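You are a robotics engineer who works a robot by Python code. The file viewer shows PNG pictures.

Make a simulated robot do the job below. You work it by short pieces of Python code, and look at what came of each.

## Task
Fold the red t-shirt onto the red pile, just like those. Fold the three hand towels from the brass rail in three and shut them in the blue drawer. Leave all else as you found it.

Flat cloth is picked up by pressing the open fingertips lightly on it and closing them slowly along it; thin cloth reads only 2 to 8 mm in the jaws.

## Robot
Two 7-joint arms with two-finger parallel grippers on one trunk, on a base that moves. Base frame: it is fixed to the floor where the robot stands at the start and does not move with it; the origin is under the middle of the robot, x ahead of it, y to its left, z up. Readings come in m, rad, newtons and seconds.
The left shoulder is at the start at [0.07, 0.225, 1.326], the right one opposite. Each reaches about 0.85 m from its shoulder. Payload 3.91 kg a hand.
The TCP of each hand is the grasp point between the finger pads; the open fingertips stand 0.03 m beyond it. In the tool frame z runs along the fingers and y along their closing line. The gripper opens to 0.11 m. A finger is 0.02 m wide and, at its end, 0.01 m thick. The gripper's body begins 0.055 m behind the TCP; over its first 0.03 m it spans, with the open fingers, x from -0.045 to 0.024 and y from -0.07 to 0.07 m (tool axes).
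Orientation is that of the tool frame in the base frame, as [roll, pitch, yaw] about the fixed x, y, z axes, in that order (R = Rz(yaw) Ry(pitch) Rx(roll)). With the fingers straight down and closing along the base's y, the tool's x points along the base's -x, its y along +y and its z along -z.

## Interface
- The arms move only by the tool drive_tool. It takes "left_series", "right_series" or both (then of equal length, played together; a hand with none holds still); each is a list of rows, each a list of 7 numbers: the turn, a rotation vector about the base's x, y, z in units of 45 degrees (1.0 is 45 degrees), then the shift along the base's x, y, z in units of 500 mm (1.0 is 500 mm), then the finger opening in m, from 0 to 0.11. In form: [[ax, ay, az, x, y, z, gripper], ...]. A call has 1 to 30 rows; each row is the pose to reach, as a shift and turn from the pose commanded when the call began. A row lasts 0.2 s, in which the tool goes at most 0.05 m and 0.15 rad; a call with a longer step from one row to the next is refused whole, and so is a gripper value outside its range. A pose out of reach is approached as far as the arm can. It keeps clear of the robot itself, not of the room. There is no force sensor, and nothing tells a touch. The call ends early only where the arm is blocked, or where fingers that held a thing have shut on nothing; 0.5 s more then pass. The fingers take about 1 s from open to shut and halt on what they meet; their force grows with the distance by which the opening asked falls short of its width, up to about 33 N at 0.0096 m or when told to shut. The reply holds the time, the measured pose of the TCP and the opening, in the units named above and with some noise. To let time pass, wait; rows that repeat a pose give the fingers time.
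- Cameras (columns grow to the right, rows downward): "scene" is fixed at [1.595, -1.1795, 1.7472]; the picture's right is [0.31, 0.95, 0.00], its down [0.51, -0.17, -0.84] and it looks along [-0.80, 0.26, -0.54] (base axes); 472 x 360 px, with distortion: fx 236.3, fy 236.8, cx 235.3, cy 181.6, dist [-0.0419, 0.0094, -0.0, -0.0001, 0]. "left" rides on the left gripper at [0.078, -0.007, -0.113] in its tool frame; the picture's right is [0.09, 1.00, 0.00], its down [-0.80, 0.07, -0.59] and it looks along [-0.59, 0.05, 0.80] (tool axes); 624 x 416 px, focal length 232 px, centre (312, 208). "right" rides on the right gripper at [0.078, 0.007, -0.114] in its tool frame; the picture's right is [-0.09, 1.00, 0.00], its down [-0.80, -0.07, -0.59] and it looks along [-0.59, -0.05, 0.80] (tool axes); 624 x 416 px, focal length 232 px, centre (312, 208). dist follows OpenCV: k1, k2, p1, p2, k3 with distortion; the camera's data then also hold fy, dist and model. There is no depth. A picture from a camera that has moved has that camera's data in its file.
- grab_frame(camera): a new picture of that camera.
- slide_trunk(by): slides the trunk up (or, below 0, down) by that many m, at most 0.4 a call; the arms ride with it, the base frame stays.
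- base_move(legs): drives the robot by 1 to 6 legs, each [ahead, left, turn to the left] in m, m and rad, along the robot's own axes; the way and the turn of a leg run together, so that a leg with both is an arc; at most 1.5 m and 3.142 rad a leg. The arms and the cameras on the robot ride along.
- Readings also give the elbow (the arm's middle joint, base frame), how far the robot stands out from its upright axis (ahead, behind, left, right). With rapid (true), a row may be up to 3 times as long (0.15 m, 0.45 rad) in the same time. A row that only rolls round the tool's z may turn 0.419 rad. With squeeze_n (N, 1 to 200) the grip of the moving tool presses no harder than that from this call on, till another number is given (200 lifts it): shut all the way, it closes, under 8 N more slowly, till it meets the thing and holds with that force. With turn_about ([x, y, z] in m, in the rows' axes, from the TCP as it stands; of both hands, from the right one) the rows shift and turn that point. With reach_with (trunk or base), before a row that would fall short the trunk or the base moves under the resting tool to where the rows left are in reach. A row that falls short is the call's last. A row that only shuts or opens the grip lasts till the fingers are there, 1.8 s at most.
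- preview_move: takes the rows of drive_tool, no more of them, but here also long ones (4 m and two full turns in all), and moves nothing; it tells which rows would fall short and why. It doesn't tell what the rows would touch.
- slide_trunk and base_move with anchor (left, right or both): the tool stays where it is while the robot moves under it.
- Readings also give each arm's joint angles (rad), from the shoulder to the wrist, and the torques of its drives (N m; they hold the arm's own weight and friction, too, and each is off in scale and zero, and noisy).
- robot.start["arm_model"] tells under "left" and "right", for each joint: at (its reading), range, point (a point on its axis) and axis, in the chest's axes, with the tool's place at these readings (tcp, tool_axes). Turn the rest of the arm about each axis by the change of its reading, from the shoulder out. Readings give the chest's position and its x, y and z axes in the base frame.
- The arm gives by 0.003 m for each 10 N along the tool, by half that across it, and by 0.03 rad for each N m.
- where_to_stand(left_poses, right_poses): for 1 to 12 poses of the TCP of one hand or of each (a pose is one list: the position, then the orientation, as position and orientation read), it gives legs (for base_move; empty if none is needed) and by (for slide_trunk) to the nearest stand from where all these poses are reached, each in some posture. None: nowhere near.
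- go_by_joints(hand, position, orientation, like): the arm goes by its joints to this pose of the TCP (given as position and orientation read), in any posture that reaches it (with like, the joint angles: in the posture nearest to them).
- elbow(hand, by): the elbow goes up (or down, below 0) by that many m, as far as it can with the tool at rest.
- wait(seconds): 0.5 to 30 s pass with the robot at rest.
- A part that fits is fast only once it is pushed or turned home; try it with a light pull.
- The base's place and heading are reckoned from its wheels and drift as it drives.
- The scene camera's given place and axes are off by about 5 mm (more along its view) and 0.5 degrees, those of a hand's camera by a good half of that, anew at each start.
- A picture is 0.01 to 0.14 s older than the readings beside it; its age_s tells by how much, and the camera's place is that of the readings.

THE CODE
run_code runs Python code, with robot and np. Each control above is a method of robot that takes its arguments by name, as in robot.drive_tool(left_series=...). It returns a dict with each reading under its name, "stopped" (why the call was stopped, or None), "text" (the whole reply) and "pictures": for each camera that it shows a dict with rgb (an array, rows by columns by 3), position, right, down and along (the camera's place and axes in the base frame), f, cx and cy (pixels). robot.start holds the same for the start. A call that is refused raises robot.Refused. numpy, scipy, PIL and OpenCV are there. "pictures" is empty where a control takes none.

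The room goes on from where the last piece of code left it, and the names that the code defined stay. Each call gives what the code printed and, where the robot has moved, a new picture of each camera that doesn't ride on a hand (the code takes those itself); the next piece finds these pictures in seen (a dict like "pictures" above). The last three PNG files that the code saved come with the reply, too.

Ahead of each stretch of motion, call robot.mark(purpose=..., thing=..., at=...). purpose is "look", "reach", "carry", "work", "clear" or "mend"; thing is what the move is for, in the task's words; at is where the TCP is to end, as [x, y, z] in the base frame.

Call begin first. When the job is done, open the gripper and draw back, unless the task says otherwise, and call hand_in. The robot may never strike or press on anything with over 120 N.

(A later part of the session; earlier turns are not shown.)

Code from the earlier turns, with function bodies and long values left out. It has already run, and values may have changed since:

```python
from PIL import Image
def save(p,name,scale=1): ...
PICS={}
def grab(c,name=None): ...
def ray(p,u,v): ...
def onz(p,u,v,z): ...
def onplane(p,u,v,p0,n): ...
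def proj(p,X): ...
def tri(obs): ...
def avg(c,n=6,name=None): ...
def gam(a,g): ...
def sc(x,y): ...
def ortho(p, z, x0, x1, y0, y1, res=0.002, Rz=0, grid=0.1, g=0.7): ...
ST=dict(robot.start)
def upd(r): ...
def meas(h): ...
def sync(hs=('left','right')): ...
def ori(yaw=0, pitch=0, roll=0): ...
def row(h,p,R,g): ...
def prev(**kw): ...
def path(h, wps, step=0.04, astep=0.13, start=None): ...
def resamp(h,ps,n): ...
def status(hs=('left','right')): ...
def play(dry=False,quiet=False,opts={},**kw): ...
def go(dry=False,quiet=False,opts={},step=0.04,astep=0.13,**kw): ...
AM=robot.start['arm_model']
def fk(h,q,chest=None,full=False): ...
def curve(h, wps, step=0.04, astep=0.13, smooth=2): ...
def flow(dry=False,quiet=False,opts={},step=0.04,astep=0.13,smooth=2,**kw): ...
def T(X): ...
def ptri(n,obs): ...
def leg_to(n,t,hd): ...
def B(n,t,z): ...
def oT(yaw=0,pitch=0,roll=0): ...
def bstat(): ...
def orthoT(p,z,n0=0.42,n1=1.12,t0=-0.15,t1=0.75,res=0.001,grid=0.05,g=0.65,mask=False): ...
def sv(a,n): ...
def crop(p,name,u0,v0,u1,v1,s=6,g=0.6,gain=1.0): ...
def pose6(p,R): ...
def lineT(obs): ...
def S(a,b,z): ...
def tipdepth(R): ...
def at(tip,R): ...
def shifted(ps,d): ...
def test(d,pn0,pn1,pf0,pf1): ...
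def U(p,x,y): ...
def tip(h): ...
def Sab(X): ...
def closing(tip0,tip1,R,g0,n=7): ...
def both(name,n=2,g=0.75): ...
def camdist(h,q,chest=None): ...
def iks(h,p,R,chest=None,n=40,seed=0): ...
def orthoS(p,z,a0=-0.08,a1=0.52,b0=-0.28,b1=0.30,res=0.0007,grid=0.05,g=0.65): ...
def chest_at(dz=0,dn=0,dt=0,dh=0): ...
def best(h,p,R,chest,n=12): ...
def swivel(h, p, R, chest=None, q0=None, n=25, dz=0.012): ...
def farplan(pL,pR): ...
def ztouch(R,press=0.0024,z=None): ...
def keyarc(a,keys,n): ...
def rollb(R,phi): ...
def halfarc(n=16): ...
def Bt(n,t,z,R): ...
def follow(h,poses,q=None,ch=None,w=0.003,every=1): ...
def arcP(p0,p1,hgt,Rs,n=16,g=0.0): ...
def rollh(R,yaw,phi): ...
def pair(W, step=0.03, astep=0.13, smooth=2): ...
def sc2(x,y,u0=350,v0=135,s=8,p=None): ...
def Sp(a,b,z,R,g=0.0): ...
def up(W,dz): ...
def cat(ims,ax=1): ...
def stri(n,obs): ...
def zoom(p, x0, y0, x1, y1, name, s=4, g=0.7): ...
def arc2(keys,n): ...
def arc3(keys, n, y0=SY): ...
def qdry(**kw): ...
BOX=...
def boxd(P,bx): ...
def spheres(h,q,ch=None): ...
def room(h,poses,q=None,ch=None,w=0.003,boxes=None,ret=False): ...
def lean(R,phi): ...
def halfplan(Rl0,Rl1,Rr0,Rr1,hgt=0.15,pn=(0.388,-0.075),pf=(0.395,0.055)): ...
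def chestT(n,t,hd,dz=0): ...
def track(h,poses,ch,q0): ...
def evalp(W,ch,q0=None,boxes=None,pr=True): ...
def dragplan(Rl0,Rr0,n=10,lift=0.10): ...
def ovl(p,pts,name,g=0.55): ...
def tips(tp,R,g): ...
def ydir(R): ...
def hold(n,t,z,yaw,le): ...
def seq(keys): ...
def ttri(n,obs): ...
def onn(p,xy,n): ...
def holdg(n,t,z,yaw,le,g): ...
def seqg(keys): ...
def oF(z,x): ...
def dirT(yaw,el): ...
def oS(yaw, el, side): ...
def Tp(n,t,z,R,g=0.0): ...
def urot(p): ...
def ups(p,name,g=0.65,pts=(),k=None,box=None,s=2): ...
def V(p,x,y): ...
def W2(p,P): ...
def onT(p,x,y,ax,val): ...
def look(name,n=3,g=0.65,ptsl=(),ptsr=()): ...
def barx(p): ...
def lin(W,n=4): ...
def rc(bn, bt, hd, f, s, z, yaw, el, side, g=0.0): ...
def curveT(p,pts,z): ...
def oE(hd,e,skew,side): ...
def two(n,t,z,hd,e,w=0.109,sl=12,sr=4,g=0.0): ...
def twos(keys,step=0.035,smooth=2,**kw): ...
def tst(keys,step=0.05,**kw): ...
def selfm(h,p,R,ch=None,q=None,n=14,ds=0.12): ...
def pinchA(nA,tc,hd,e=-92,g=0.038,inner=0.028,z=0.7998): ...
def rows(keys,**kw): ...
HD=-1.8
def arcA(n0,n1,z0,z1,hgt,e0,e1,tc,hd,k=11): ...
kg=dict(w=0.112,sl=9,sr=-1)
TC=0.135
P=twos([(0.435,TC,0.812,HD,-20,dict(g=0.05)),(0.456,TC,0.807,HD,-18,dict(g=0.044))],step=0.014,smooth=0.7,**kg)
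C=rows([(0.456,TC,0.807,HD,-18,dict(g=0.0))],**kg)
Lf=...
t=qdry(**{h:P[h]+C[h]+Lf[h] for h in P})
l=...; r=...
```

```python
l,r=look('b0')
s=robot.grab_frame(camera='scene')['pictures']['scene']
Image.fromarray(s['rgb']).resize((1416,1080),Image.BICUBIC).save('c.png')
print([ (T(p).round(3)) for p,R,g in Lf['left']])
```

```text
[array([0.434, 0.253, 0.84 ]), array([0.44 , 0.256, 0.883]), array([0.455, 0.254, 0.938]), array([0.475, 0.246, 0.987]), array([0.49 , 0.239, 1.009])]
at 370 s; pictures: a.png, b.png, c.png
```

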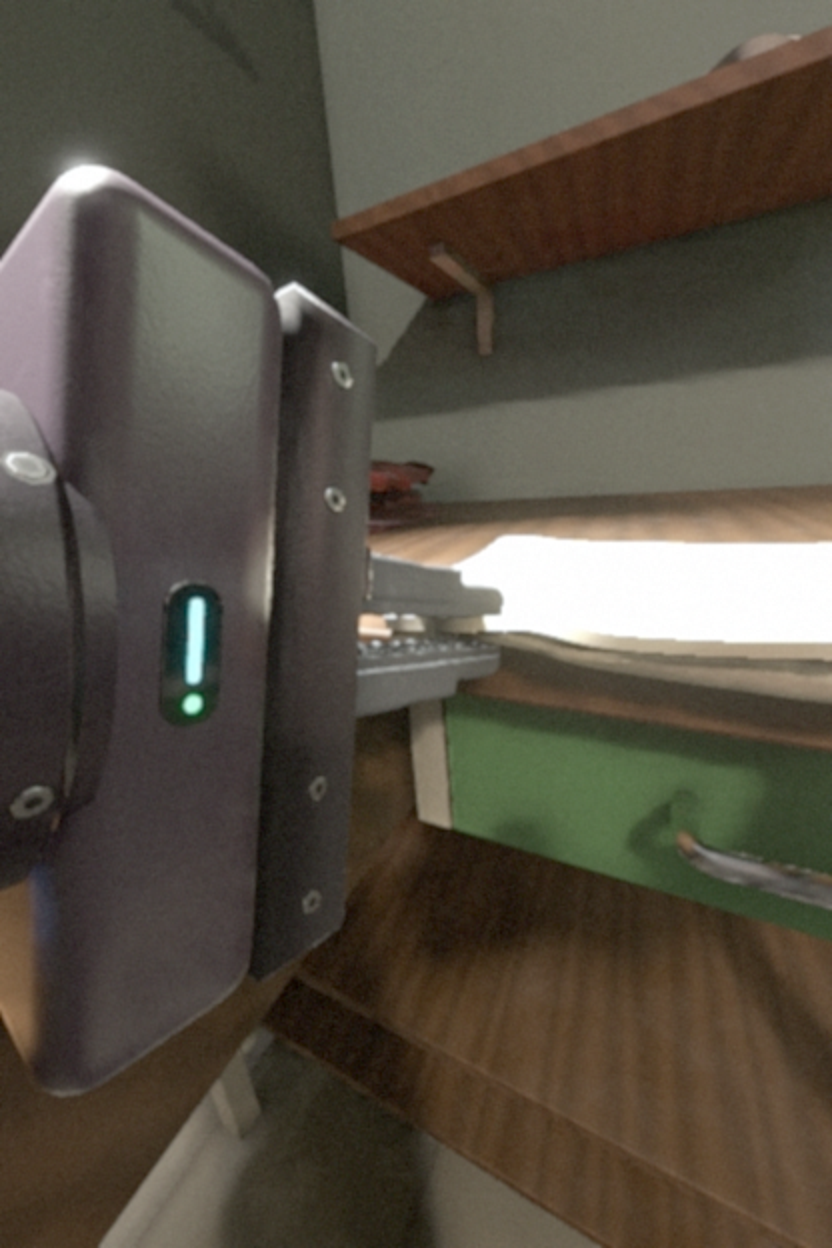

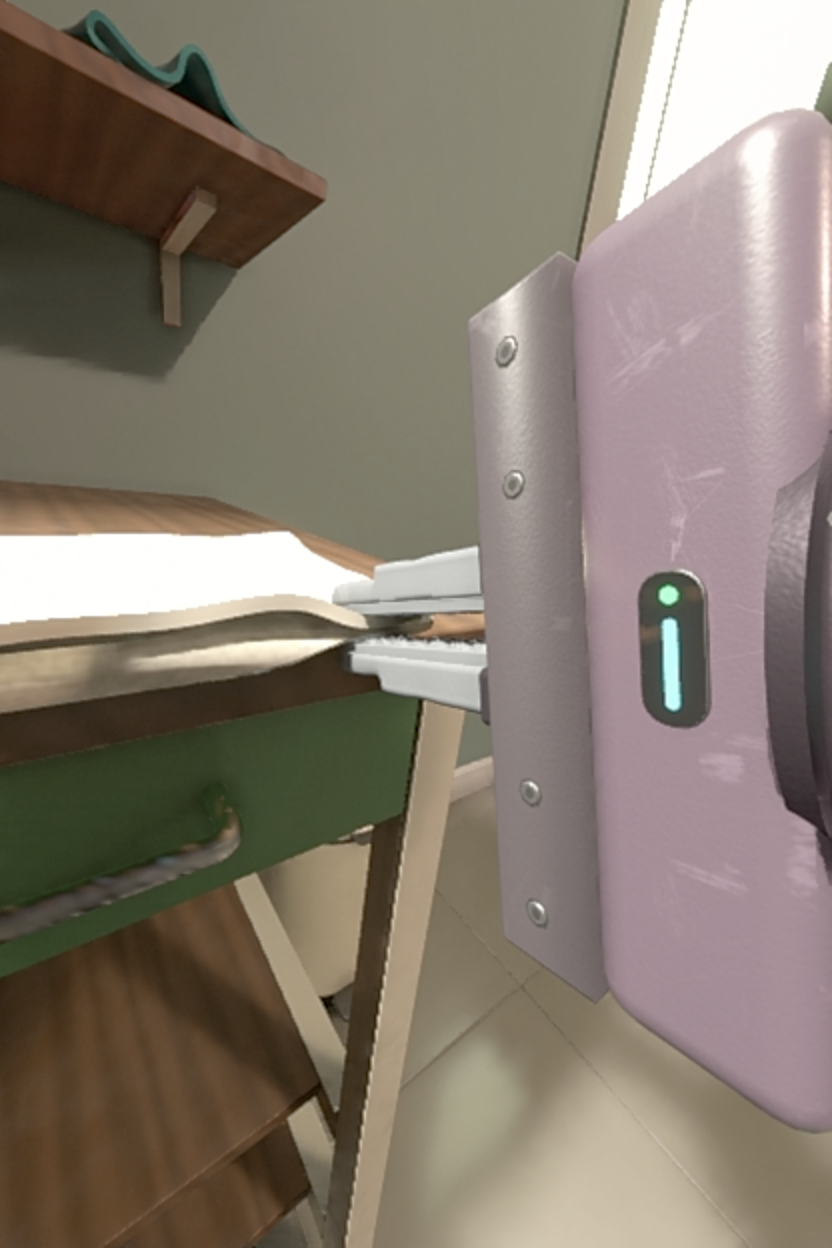

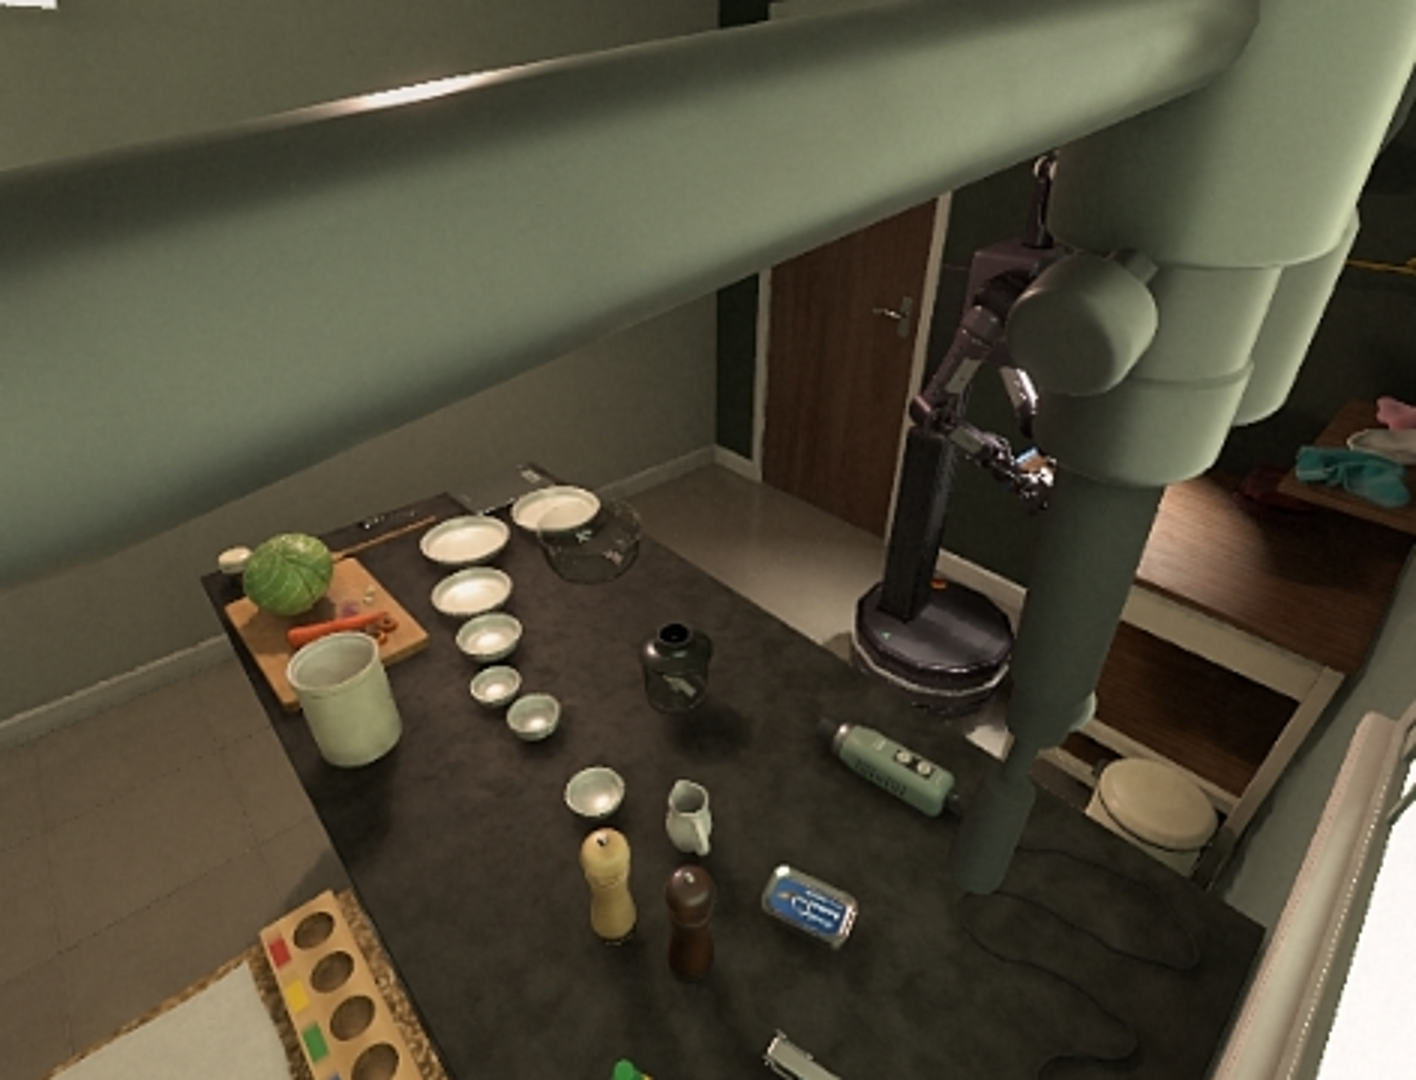

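```python
robot.mark(purpose='carry',thing='beige hand towel',at=[float(x) for x in Lf['left'][-1][0]])
play(**Lf)
l,r=look('b1')
```

```text
Traceback (most recent call last):
  File "code183", line 2, in <module>
    play(**Lf)
    ~~~~^^^^^^
  File "code5", line 36, in play
    r=robot.drive_tool(**{h+'_series':[row(h,*x) for x in v[a:b]] for h,v in kw.items()},**opts)
Refused: row 3 steps farther than a row can; nothing moved
at 370 s; pictures: scene
```

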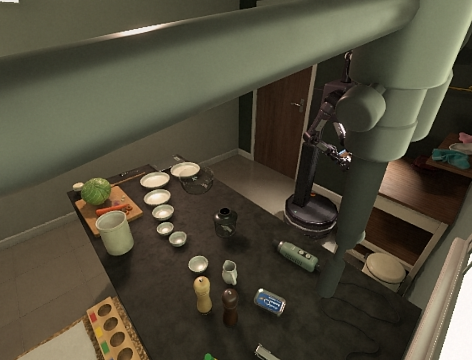

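```python
P=pair(Lf,step=0.03)
print(qdry(**P))
robot.mark(purpose='carry',thing='beige hand towel',at=[float(x) for x in Lf['left'][-1][0]])
play(**P)
l,r=look('b1')
```

```text
every row is in reach
left p [0.3431 0.4239 1.0087] err mm [ 0.1  0.3 -0.3] ang [ 0.004  0.003 -0.   ] gap 0.0082 elb [-0.067, 0.442, 1.07] 
    q [-0.14, 0.461, -0.829, 2.33, 1.136, -1.269, 1.443] tau [3.07, 0.2, 2.58, 9.28, -0.18, 0.45, -0.05]
right p [0.487  0.2477 1.0096] err mm [0.6 1.5 0.3] ang [-0.002 -0.002  0.003] gap 0.0074 elb [0.29, -0.109, 1.056] 
    q [-0.024, 0.337, -0.808, 2.204, 1.122, -1.337, 1.145] tau [6.62, -1.28, 3.24, 7.78, -0.3, 0.62, -0.01]
t 373.8 base [0.0659, 0.1205, 0.52] chest [0.0695, 0.1226, 1.344] out [0.46, 0.26, 0.42, 0.38]
at 376 s; pictures: scene, a.png, b.png
```

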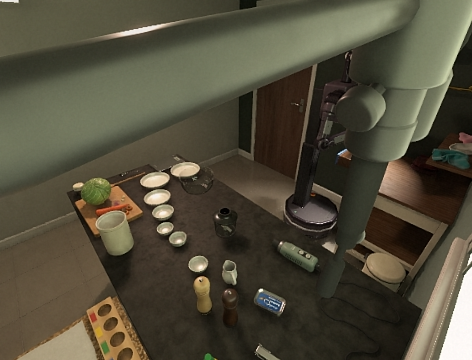

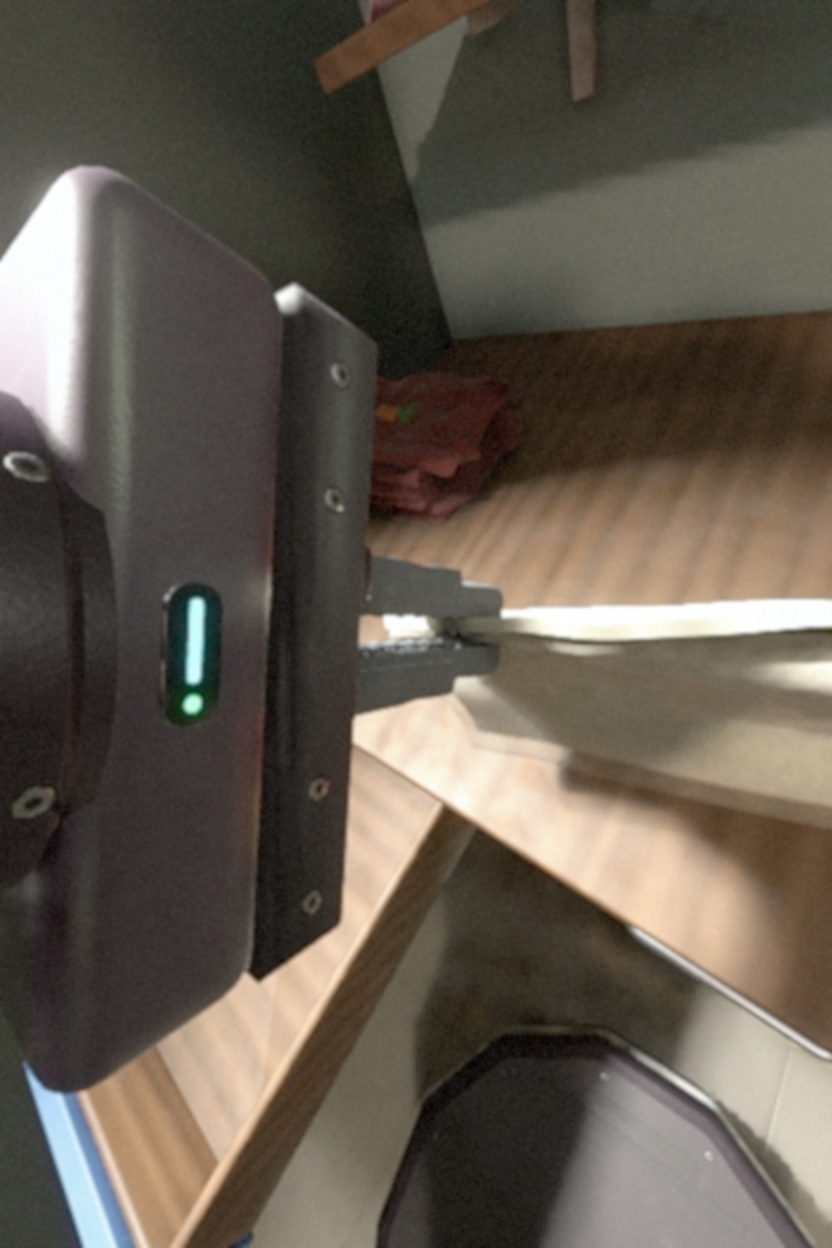

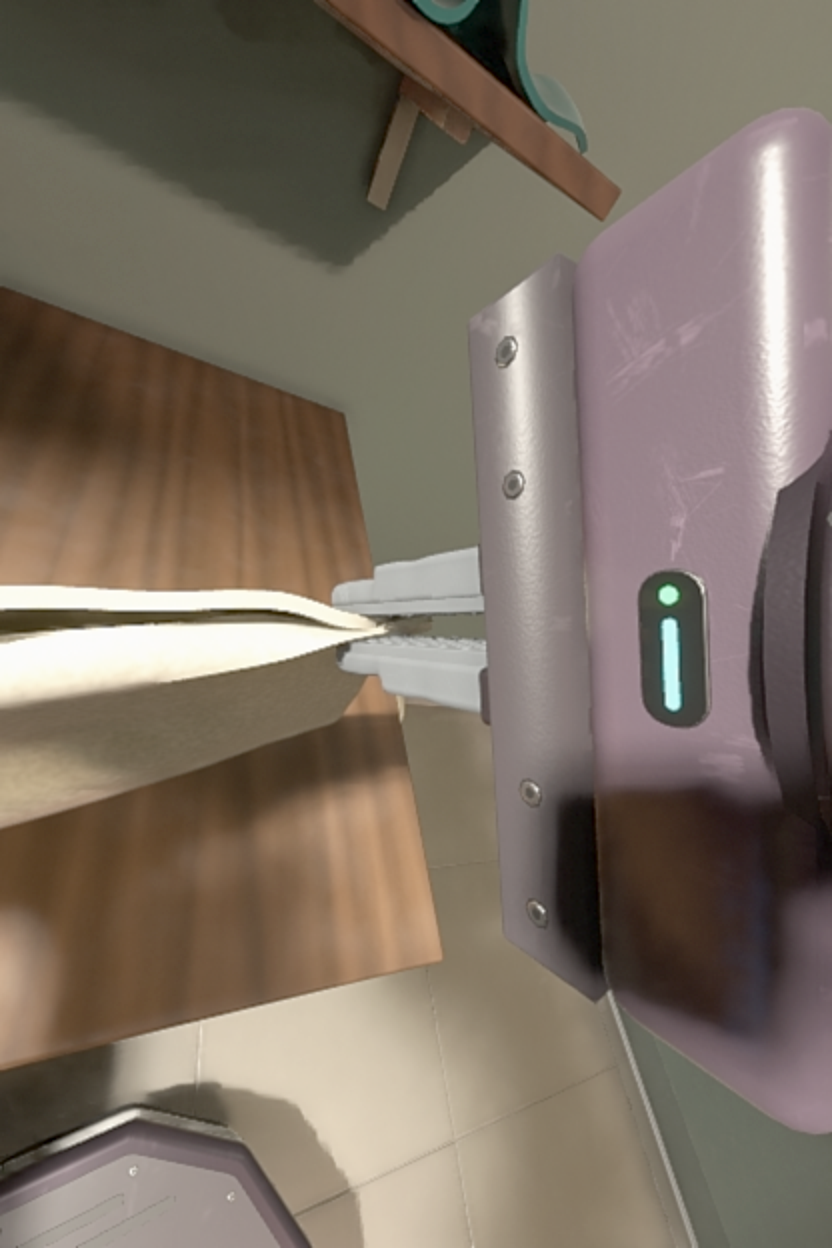

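```python
cz=ST['chest position'][2]-1.3255
BX=dict(BOX); BX['towels']=((-0.12,0.6,1.19),(0.52,0.68,1.445))
BX['front']=((0.147,0.30,0.66),(0.175,0.64,0.776)); BX['sideN']=((0.15,0.31,0.66),(0.47,0.325,0.762)); BX['sideF']=((0.15,0.62,0.66),(0.47,0.635,0.762))
for st in [(0.2,0.06,75),(0.2,0.06,82),(0.2,0.06,68)]:
  for sl,sr in [(9,-1),(12,-5),(5,2)]:
    W=rows([(0.31,0.50,0.985,84,-54),(0.322,0.575,0.94,90,-62),(0.322,0.60,0.86,90,-70),(0.322,0.595,0.80,90,-74),(0.322,0.55,0.765,90,-78),(0.322,0.505,0.742,90,-78),(0.322,0.37,0.742,90,-78)],w=0.112,sl=sl,sr=sr)
    print(st,sl,sr); Q=evalp(W,chestT(*st,cz),boxes=BX)
    print('     ',Q['left'][-2].round(2),Q['right'][-2].round(2))
print(AM['left']['range'])
```

```text
(0.2, 0.06, 75) 9 -1
   left err 0.0001 @ 0 cam 0.11 {'wall': (0.033, 'hand', 3), 'front': (0.032, 'hand', 5)}
   right err 0.0001 @ 1 cam 0.11 {'wall': (0.034, 'hand', 3), 'table': (0.015, 'hand', 6)}
   arms (np.float64(0.038), 'cam', 'cam', 0)
      [-0.17 -0.3  -0.06  1.5   0.42 -1.06  1.39] [ 0.06 -0.22 -0.14  1.26  0.46 -1.11  1.01]
(0.2, 0.06, 75) 12 -5
   left err 0.0003 @ 0 cam 0.11 {'wall': (0.032, 'hand', 3), 'front': (0.03, 'hand', 5)}
   right err 0.0001 @ 1 cam 0.11 {'wall': (0.034, 'hand', 3), 'table': (0.018, 'hand', 5)}
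   arms (np.float64(0.038), 'cam', 'cam', 0)
      [-0.18 -0.35  0.03  1.51  0.32 -1.05  1.37] [ 0.07 -0.16 -0.27  1.25  0.52 -1.1   1.09]
(0.2, 0.06, 75) 5 2
   left err 0.0002 @ 0 cam 0.11 {'wall': (0.033, 'hand', 3), 'front': (0.035, 'hand', 5)}
   right err 0.0002 @ 0 cam 0.11 {'wall': (0.033, 'hand', 3), 'table': (0.012, 'hand', 5)}
   arms (np.float64(0.035), 'cam', 'cam', 0)
      [-0.14 -0.21 -0.19  1.47  0.52 -1.08  1.47] [ 0.07 -0.26 -0.06  1.27  0.42 -1.12  0.96]
(0.2, 0.06, 82) 9 -1
   left err 0.0001 @ 0 cam 0.11 {'wall': (0.033, 'hand', 3), 'front': (0.032, 'hand', 5)}
   right err 0.0001 @ 0 cam 0.11 {'wall': (0.034, 'hand', 3), 'table': (0.015, 'hand', 6)}
   arms (np.float64(0.038), 'cam', 'cam', 0)
      [-0.11 -0.29 -0.18  1.4   0.43 -1.06  1.4 ] [-0.01 -0.22 -0.02  1.37  0.48 -1.11  0.97]
(0.2, 0.06, 82) 12 -5
   left err 0.0002 @ 0 cam 0.11 {'wall': (0.032, 'hand', 3), 'front': (0.03, 'hand', 5)}
   right err 0.0001 @ 0 cam 0.11 {'wall': (0.034, 'hand', 3), 'table': (0.018, 'hand', 5)}
   arms (np.float64(0.038), 'cam', 'cam', 0)
      [-0.13 -0.34 -0.09  1.42  0.34 -1.05  1.37] [-0.01 -0.14 -0.16  1.36  0.52 -1.11  1.08]
(0.2, 0.06, 82) 5 2
   left err 0.0001 @ 0 cam 0.11 {'wall': (0.033, 'hand', 3), 'front': (0.035, 'hand', 5)}
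   right err 0.0002 @ 0 cam 0.11 {'wall': (0.033, 'hand', 3), 'table': (0.012, 'hand', 5)}
   arms (np.float64(0.035), 'cam', 'cam', 0)
      [-0.07 -0.23 -0.3   1.37  0.52 -1.08  1.47] [ 0.   -0.26  0.07  1.38  0.42 -1.13  0.93]
(0.2, 0.06, 68) 9 -1
   left err 0.0002 @ 0 cam 0.11 {'wall': (0.033, 'hand', 3), 'front': (0.032, 'hand', 5)}
   right err 0.0001 @ 1 cam 0.11 {'wall': (0.034, 'hand', 3), 'table': (0.015, 'hand', 6)}
   arms (np.float64(0.038), 'cam', 'cam', 0)
      [-0.22 -0.33  0.08  1.58  0.39 -1.05  1.38] [ 0.14 -0.25 -0.25  1.14  0.44 -1.09  1.04]
(0.2, 0.06, 68) 12 -5
   left err 0.0004 @ 0 cam 0.11 {'wall': (0.032, 'hand', 3), 'front': (0.03, 'hand', 5)}
   right err 0.0001 @ 1 cam 0.11 {'wall': (0.034, 'hand', 3), 'table': (0.018, 'hand', 5)}
   arms (np.float64(0.038), 'cam', 'cam', 0)
      [-0.23 -0.37  0.16  1.6   0.27 -1.06  1.4 ] [ 0.15 -0.21 -0.36  1.13  0.5  -1.08  1.11]
(0.2, 0.06, 68) 5 2
   left err 0.0003 @ 0 cam 0.11 {'wall': (0.033, 'hand', 3), 'front': (0.035, 'hand', 5)}
   right err 0.0001 @ 0 cam 0.11 {'wall': (0.033, 'hand', 3), 'table': (0.012, 'hand', 5)}
   arms (np.float64(0.035), 'cam', 'cam', 0)
      [-0.21 -0.23 -0.07  1.56  0.5  -1.08  1.46] [ 0.14 -0.28 -0.17  1.15  0.4  -1.1   0.99]
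[[-1.15192, 2.96706], [-0.40143, 2.56563], [-2.56563, 2.56563], [0.03491, 2.51327], [-1.46608, 1.46608], [-2.00713, 2.00713], [-3.00197, 3.00197]]
at 376 s; pictures: none, as the robot has not moved
```

```python
lg=leg_to(0.2,0.06,76); print(lg)
robot.mark(purpose='carry',thing='beige hand towel',at=[float(x) for x in B(0.19,0.46,1.01)])
r=robot.base_move(legs=[lg]); upd(r); sync(); print(r['stopped']); bstat(); status()
l,r=look('b2')
```

```text
[0.05785501698858858, -0.07916936970799847, 1.2427825445142728]
None
base T [0.2021 0.0584 0.    ] 76.58541707669495
left T [0.1735 0.4693 1.0083] elbow T [-0.1223  0.185   1.07  ]
right T [0.4006 0.4517 1.0089] elbow T [0.5226 0.063  1.056 ]
left p [-0.0411  0.4986  1.0083] err mm [0. 0. 0.] ang [0. 0. 0.] gap 0.0082 elb [-0.189, 0.116, 1.07] 
    q [-0.138, 0.461, -0.829, 2.33, 1.134, -1.272, 1.442] tau [4.07, 0.38, 1.68, 9.4, -0.03, 0.41, -0.03]
right p [0.1722 0.5787 1.0089] err mm [0. 0. 0.] ang [0. 0. 0.] gap 0.0074 elb [0.447, 0.278, 1.056] 
    q [-0.023, 0.337, -0.808, 2.204, 1.126, -1.342, 1.147] tau [6.42, -1.71, 3.31, 8.38, -0.41, 0.86, -0.16]
t 379.1 base [0.1585, 0.1384, 1.773] chest [0.1571, 0.1434, 1.3439] out [0.46, 0.26, 0.42, 0.38]
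at 380 s; pictures: scene, a.png, b.png
```

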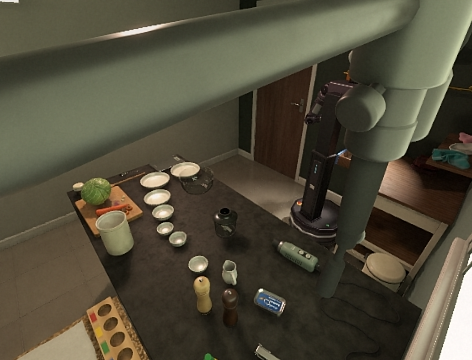

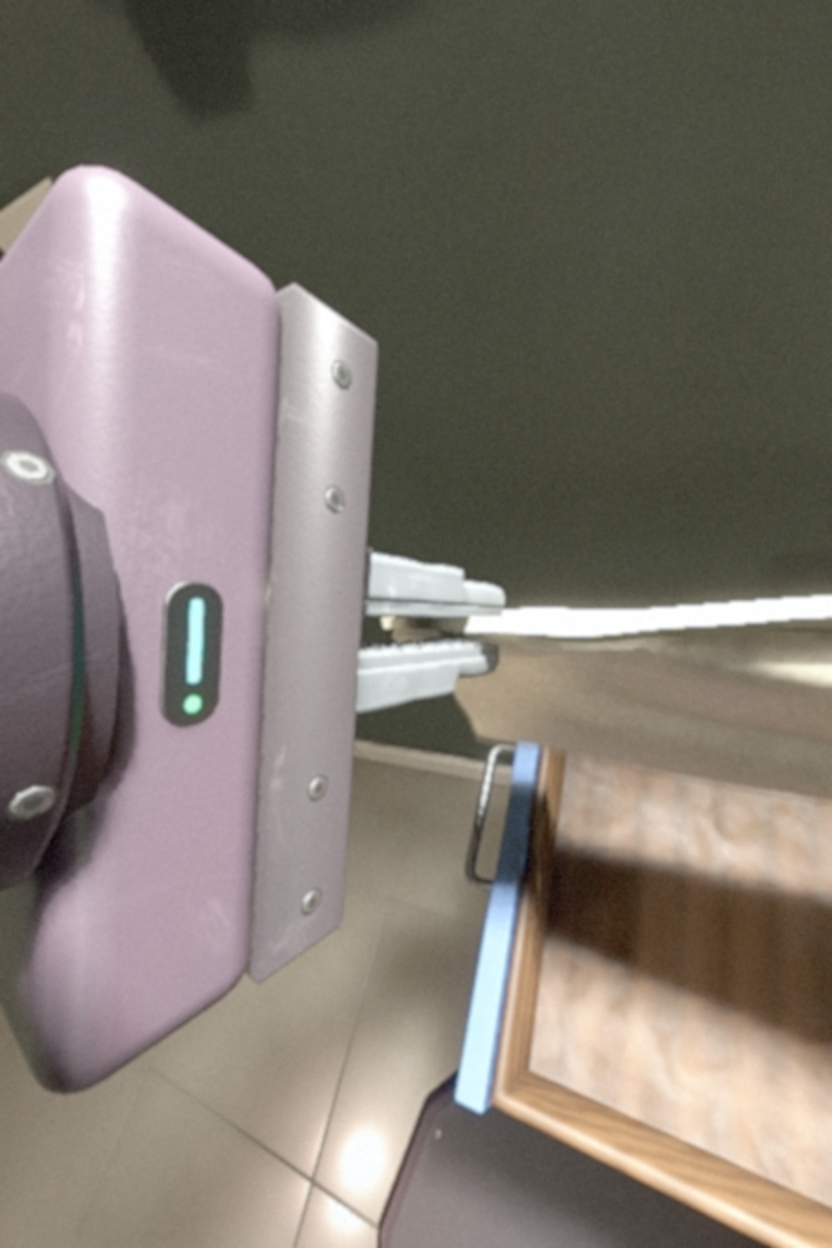

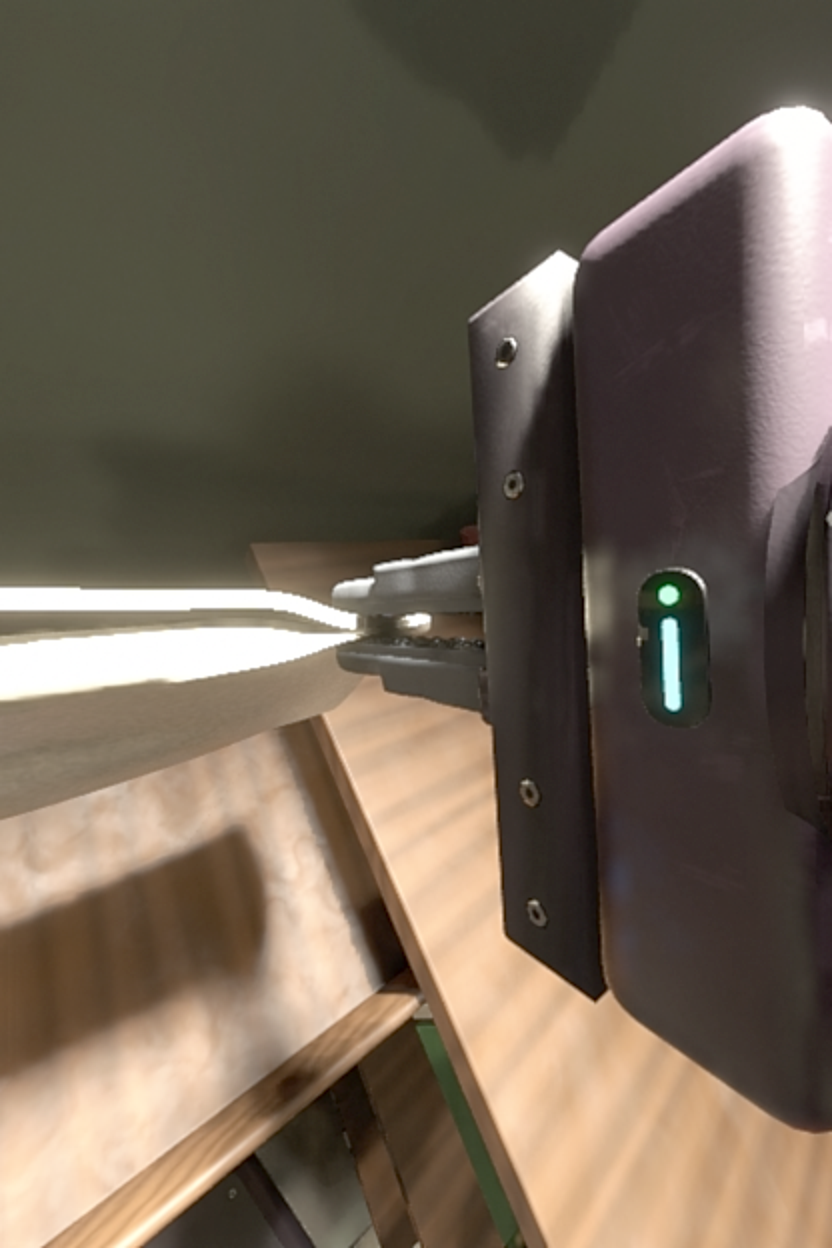

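```python
print('blue top outer',onT(l,454,1102,'z',0.776),onT(l,516,744,'z',0.776))
print('blue top inner',onT(l,489,1110,'z',0.776),onT(l,543,746,'z',0.776))
print('inner front top',onT(l,527,1070,'z',0.762),onT(l,563,755,'z',0.762))
print('near side inner top',onT(l,527,1070,'z',0.762),onT(l,830,1217,'z',0.762),onT(r,0,1222,'z',0.762),onT(r,408,972,'z',0.762))
print('table edge',onT(r,252,544,'z',0.80),onT(r,322,716,'z',0.80),onT(r,425,995,'z',0.80),onT(r,545,1245,'z',0.80))
print('table-wall',onT(r,252,544,'z',0.80),onT(r,460,543,'z',0.80))
print(T(tip('left')),T(tip('right')))
for z in (0.86,0.87,0.88): print('towel corners',z,onT(l,475,737,'z',z),onT(r,340,708,'z',z))
ups(l,'a.png',box=(350,550,700,900),s=3); ups(r,'b.png',box=(150,500,500,850),s=3);
```

```text
blue top outer [0.1457 0.3214 0.776 ] [0.1503 0.5219 0.776 ]
blue top inner [0.1642 0.3245 0.776 ] [0.17   0.5229 0.776 ]
inner front top [0.1791 0.3435 0.762 ] [0.1827 0.5231 0.762 ]
near side inner top [0.1791 0.3435 0.762 ] [0.3073 0.3372 0.762 ] [0.2721 0.354  0.762 ] [0.4715 0.3302 0.762 ]
table edge [0.4795 0.6764 0.8   ] [0.472  0.5033 0.8   ] [0.4581 0.3231 0.8   ] [0.463  0.2079 0.8   ]
table-wall [0.4795 0.6764 0.8   ] [0.7362 0.6629 0.8   ]
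[0.1794 0.4862 0.9843] [0.4026 0.4691 0.9846]
towel corners 0.86 [0.1452 0.492  0.86  ] [0.4544 0.4839 0.86  ]
towel corners 0.87 [0.1485 0.4883 0.87  ] [0.4487 0.4803 0.87  ]
towel corners 0.88 [0.1517 0.4845 0.88  ] [0.443  0.4768 0.88  ]
at 380 s; pictures: a.png, b.png
```

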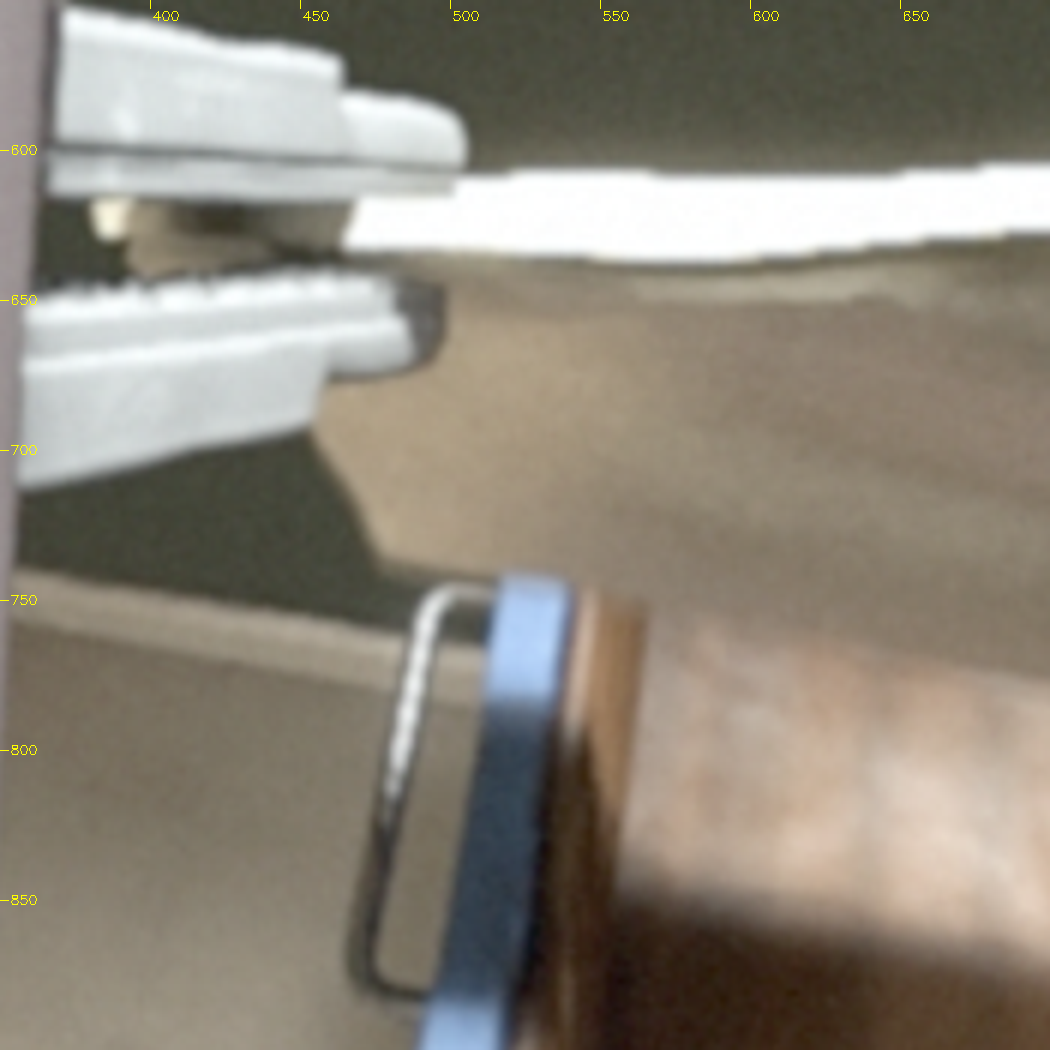

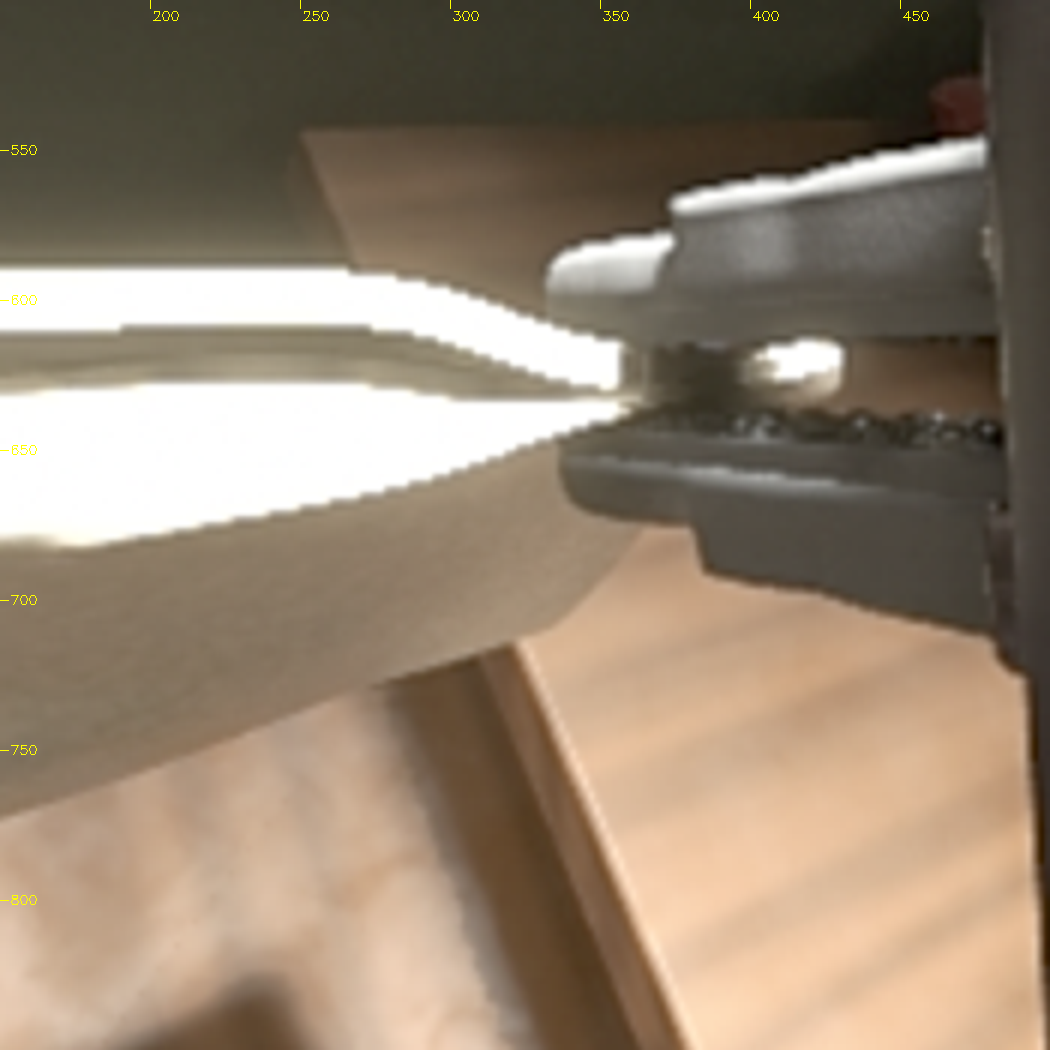

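```python
kg=dict(w=0.111,sl=10,sr=-3)
P=tst([(0.308,0.555,0.965,87,-62),(0.319,0.607,0.925,87.7,-70)],step=0.03,**kg)
robot.mark(purpose='carry',thing='beige hand towel',at=[float(x) for x in P['left'][-1][0]])
play(**P)
l,r=look('b3')
```

```text
6 every row is in reach
left p [-0.0705  0.6298  0.9529] err mm [ 0.2 -1.   0.1] ang [ 0.003 -0.007 -0.003] gap 0.0082 elb [-0.046, 0.22, 1.05] 
    q [0.099, -0.12, -0.269, 1.752, 0.73, -1.456, 1.257] tau [8.28, -4.28, -1.91, 9.68, -0.21, 0.13, -0.05]
right p [0.1375 0.7168 0.9536] err mm [ 0.  -0.9  0.4] ang [ 0.002 -0.001  0.   ] gap 0.0074 elb [0.31, 0.353, 1.066] 
    q [0.311, -0.082, -0.433, 1.506, 0.81, -1.459, 1.009] tau [14.49, -3.72, 0.39, 8.71, -0.22, 0.37, -0.08]
t 382.1 base [0.1585, 0.1383, 1.771] chest [0.1568, 0.1443, 1.3439] out [0.61, 0.26, 0.29, 0.28]
at 383 s; pictures: scene, a.png, b.png
```

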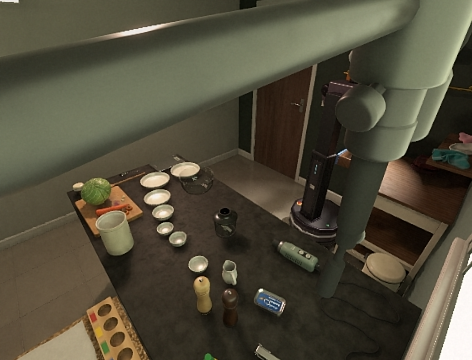

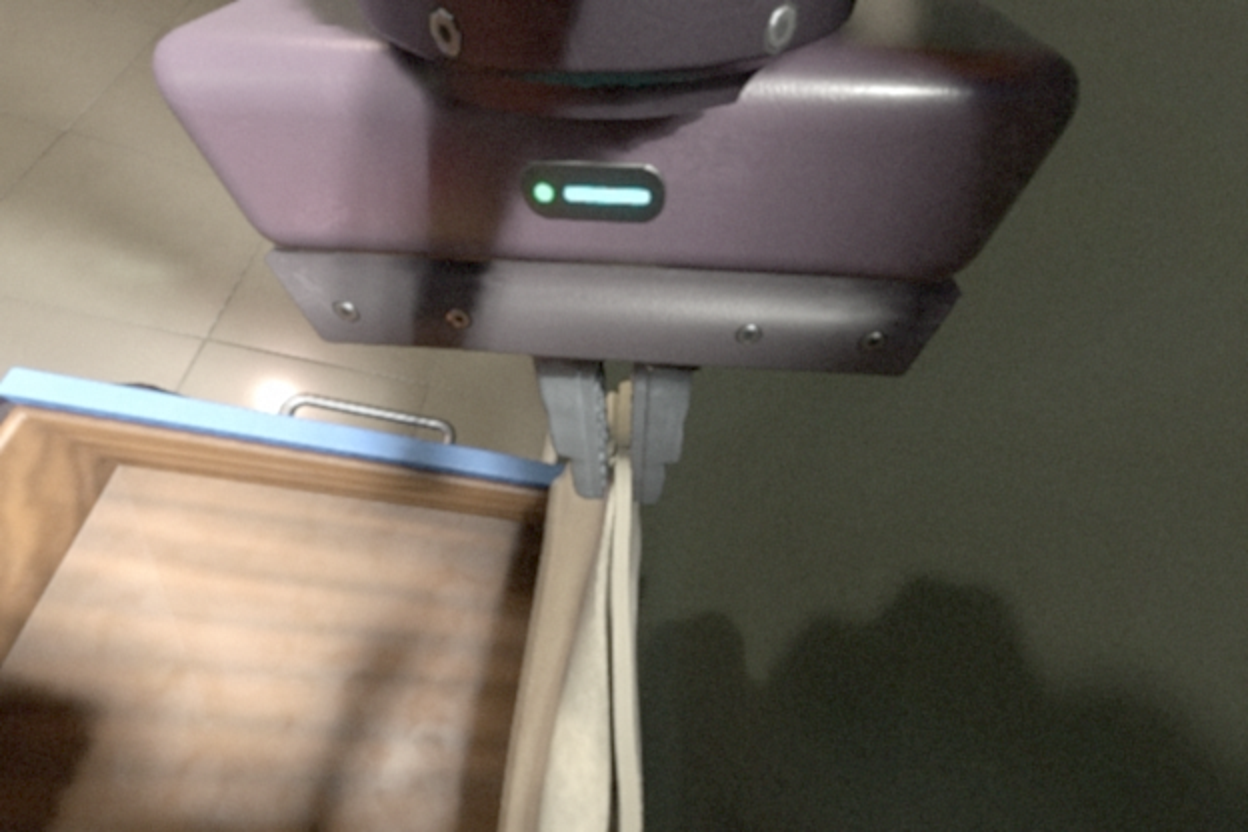

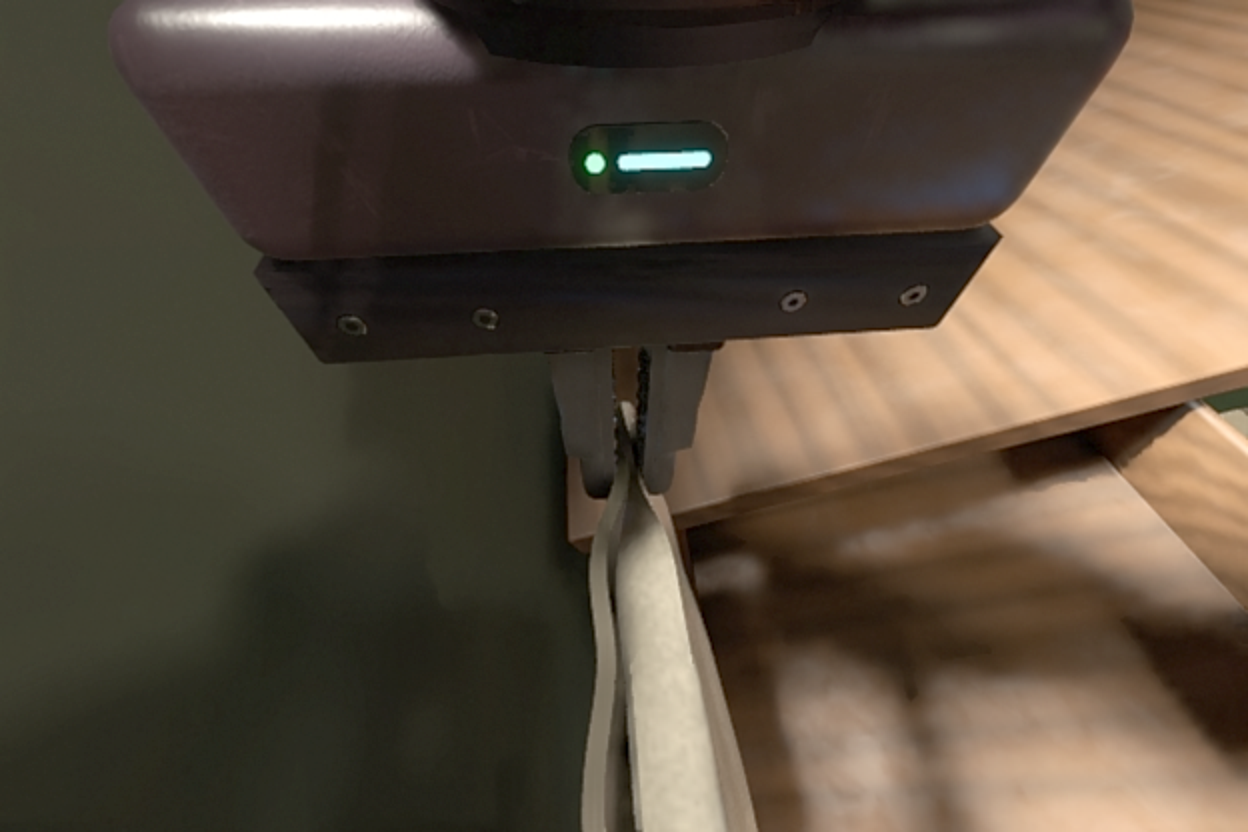

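```python
l2,r2=PICS['Lb2'],PICS['Rb2']
ttri('near front top inner',[V(l2,527,1070),V(l,24,417)])
ttri('blue corner outer',[V(l2,454,1102),V(l,14,368)])
print('floor near-front corner',onT(l,119,463,'z',0.68),'front floor line',onT(l,520,522,'z',0.68),'near floor line',onT(l,0,668,'z',0.68),onT(r,1110,462,'z',0.68),onT(r,1246,610,'z',0.68))
print('blue top inner',onT(l,2,397,'z',0.776),onT(l,550,487,'z',0.776))
print('far side wall top inner',onT(r,688,530,'z',0.762),onT(r,697,595,'z',0.762))
print('table edge',onT(r,570,542,'z',0.8),onT(r,690,511,'z',0.8),onT(r,1246,367,'z',0.8))
ups(l,'a.png',box=(450,350,750,650),s=3); ups(r,'b.png',box=(520,380,820,680),s=3);
```

```text
near front top inner [0.178 0.347 0.781] [[-2.3, 3.2], [2.9, -3.1]]
blue corner outer [0.143 0.318 0.763] [[0.4, -0.6], [-0.5, 0.6]]
floor near-front corner [0.169  0.3331 0.68  ] front floor line [0.1768 0.6036 0.68  ] near floor line [0.2908 0.3298 0.68  ] [0.4832 0.3187 0.68  ] [0.383  0.3218 0.68  ]
blue top inner [0.1648 0.3315 0.776 ] [0.1714 0.6096 0.776 ]
far side wall top inner [0.4806 0.6076 0.762 ] [0.4374 0.6114 0.762 ]
table edge [0.4768 0.6786 0.8   ] [0.4745 0.5981 0.8   ] [0.4666 0.3184 0.8   ]
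at 383 s; pictures: a.png, b.png
```

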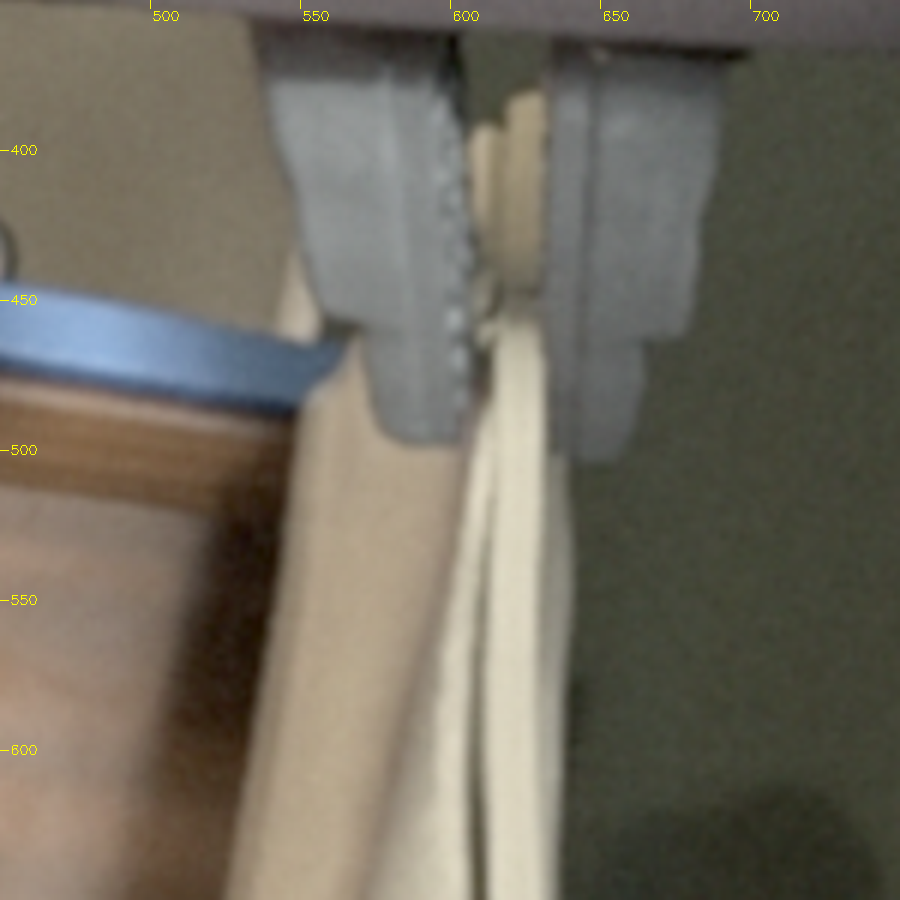

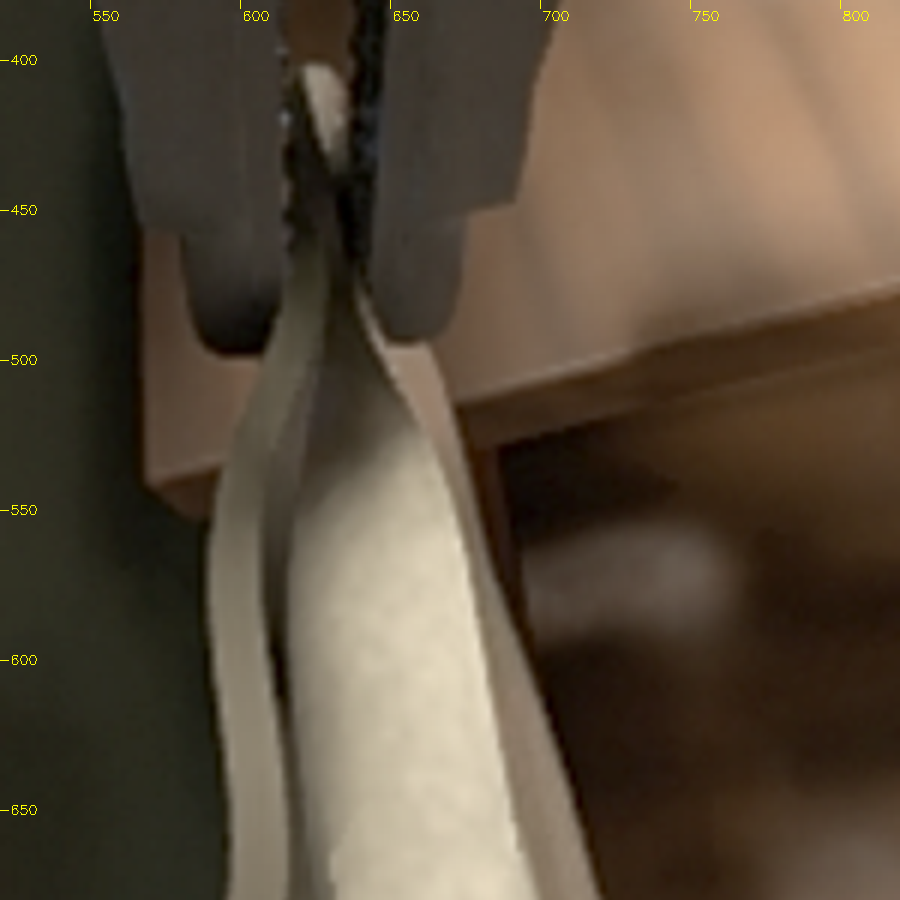

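```python
for z in (0.80,0.81,0.82,0.83): print(z,onT(l,551,487,'z',z),onT(r,662,497,'z',z))
print(onT(r,688,530,'z',0.68),onT(r,697,595,'z',0.68),onT(l2,563,755,'z',0.68))
print(T(l['position']),T(r['position']))
```

```text
0.8 [0.1782 0.6064 0.8   ] [0.4892 0.6134 0.8   ]
0.81 [0.181  0.6048 0.81  ] [0.4835 0.6115 0.81  ]
0.82 [0.1839 0.6032 0.82  ] [0.4778 0.6096 0.82  ]
0.83 [0.1868 0.6016 0.83  ] [0.4722 0.6077 0.83  ]
[0.5188 0.6195 0.68  ] [0.4636 0.6244 0.68  ] [0.1723 0.5525 0.68  ]
[0.2564 0.5626 1.0728] [0.3427 0.5642 1.0583]
at 383 s; pictures: none, as the robot has not moved
```

```python
kg=dict(w=0.110,sl=10,sr=-3)
P=tst([(0.304,0.597,0.921,87.7,-71),(0.305,0.595,0.912,87.7,-72),(0.316,0.595,0.898,87.7,-72),(0.321,0.597,0.88,87.7,-73),(0.321,0.60,0.83,87.7,-74)],step=0.014,smooth=0.6,**kg)
robot.mark(purpose='carry',thing='beige hand towel',at=[float(x) for x in P['left'][-1][0]])
play(**P)
l,r=look('b4')
```

```text
9 every row is in reach
left p [-0.0652  0.6264  0.8591] err mm [ 0.6 -1.1  0.7] ang [ 0.002 -0.001 -0.001] gap 0.0082 elb [-0.037, 0.205, 1.049] 
    q [0.044, -0.15, -0.122, 1.548, 0.201, -1.281, 1.646] tau [8.02, -4.58, -2.27, 10.59, -0.15, 0.13, -0.06]
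right p [0.141  0.7128 0.8592] err mm [ 0.4 -0.9  0.4] ang [ 0.002 -0.001 -0.003] gap 0.0074 elb [0.3, 0.336, 1.062] 
    q [0.258, -0.136, -0.305, 1.292, 0.49, -1.269, 1.216] tau [14.39, -4.29, -0.64, 9.33, -0.09, 0.22, -0.06]
t 386.5 base [0.1585, 0.1384, 1.771] chest [0.1568, 0.1444, 1.3437] out [0.61, 0.26, 0.29, 0.29]
at 387 s; pictures: scene, a.png, b.png
```

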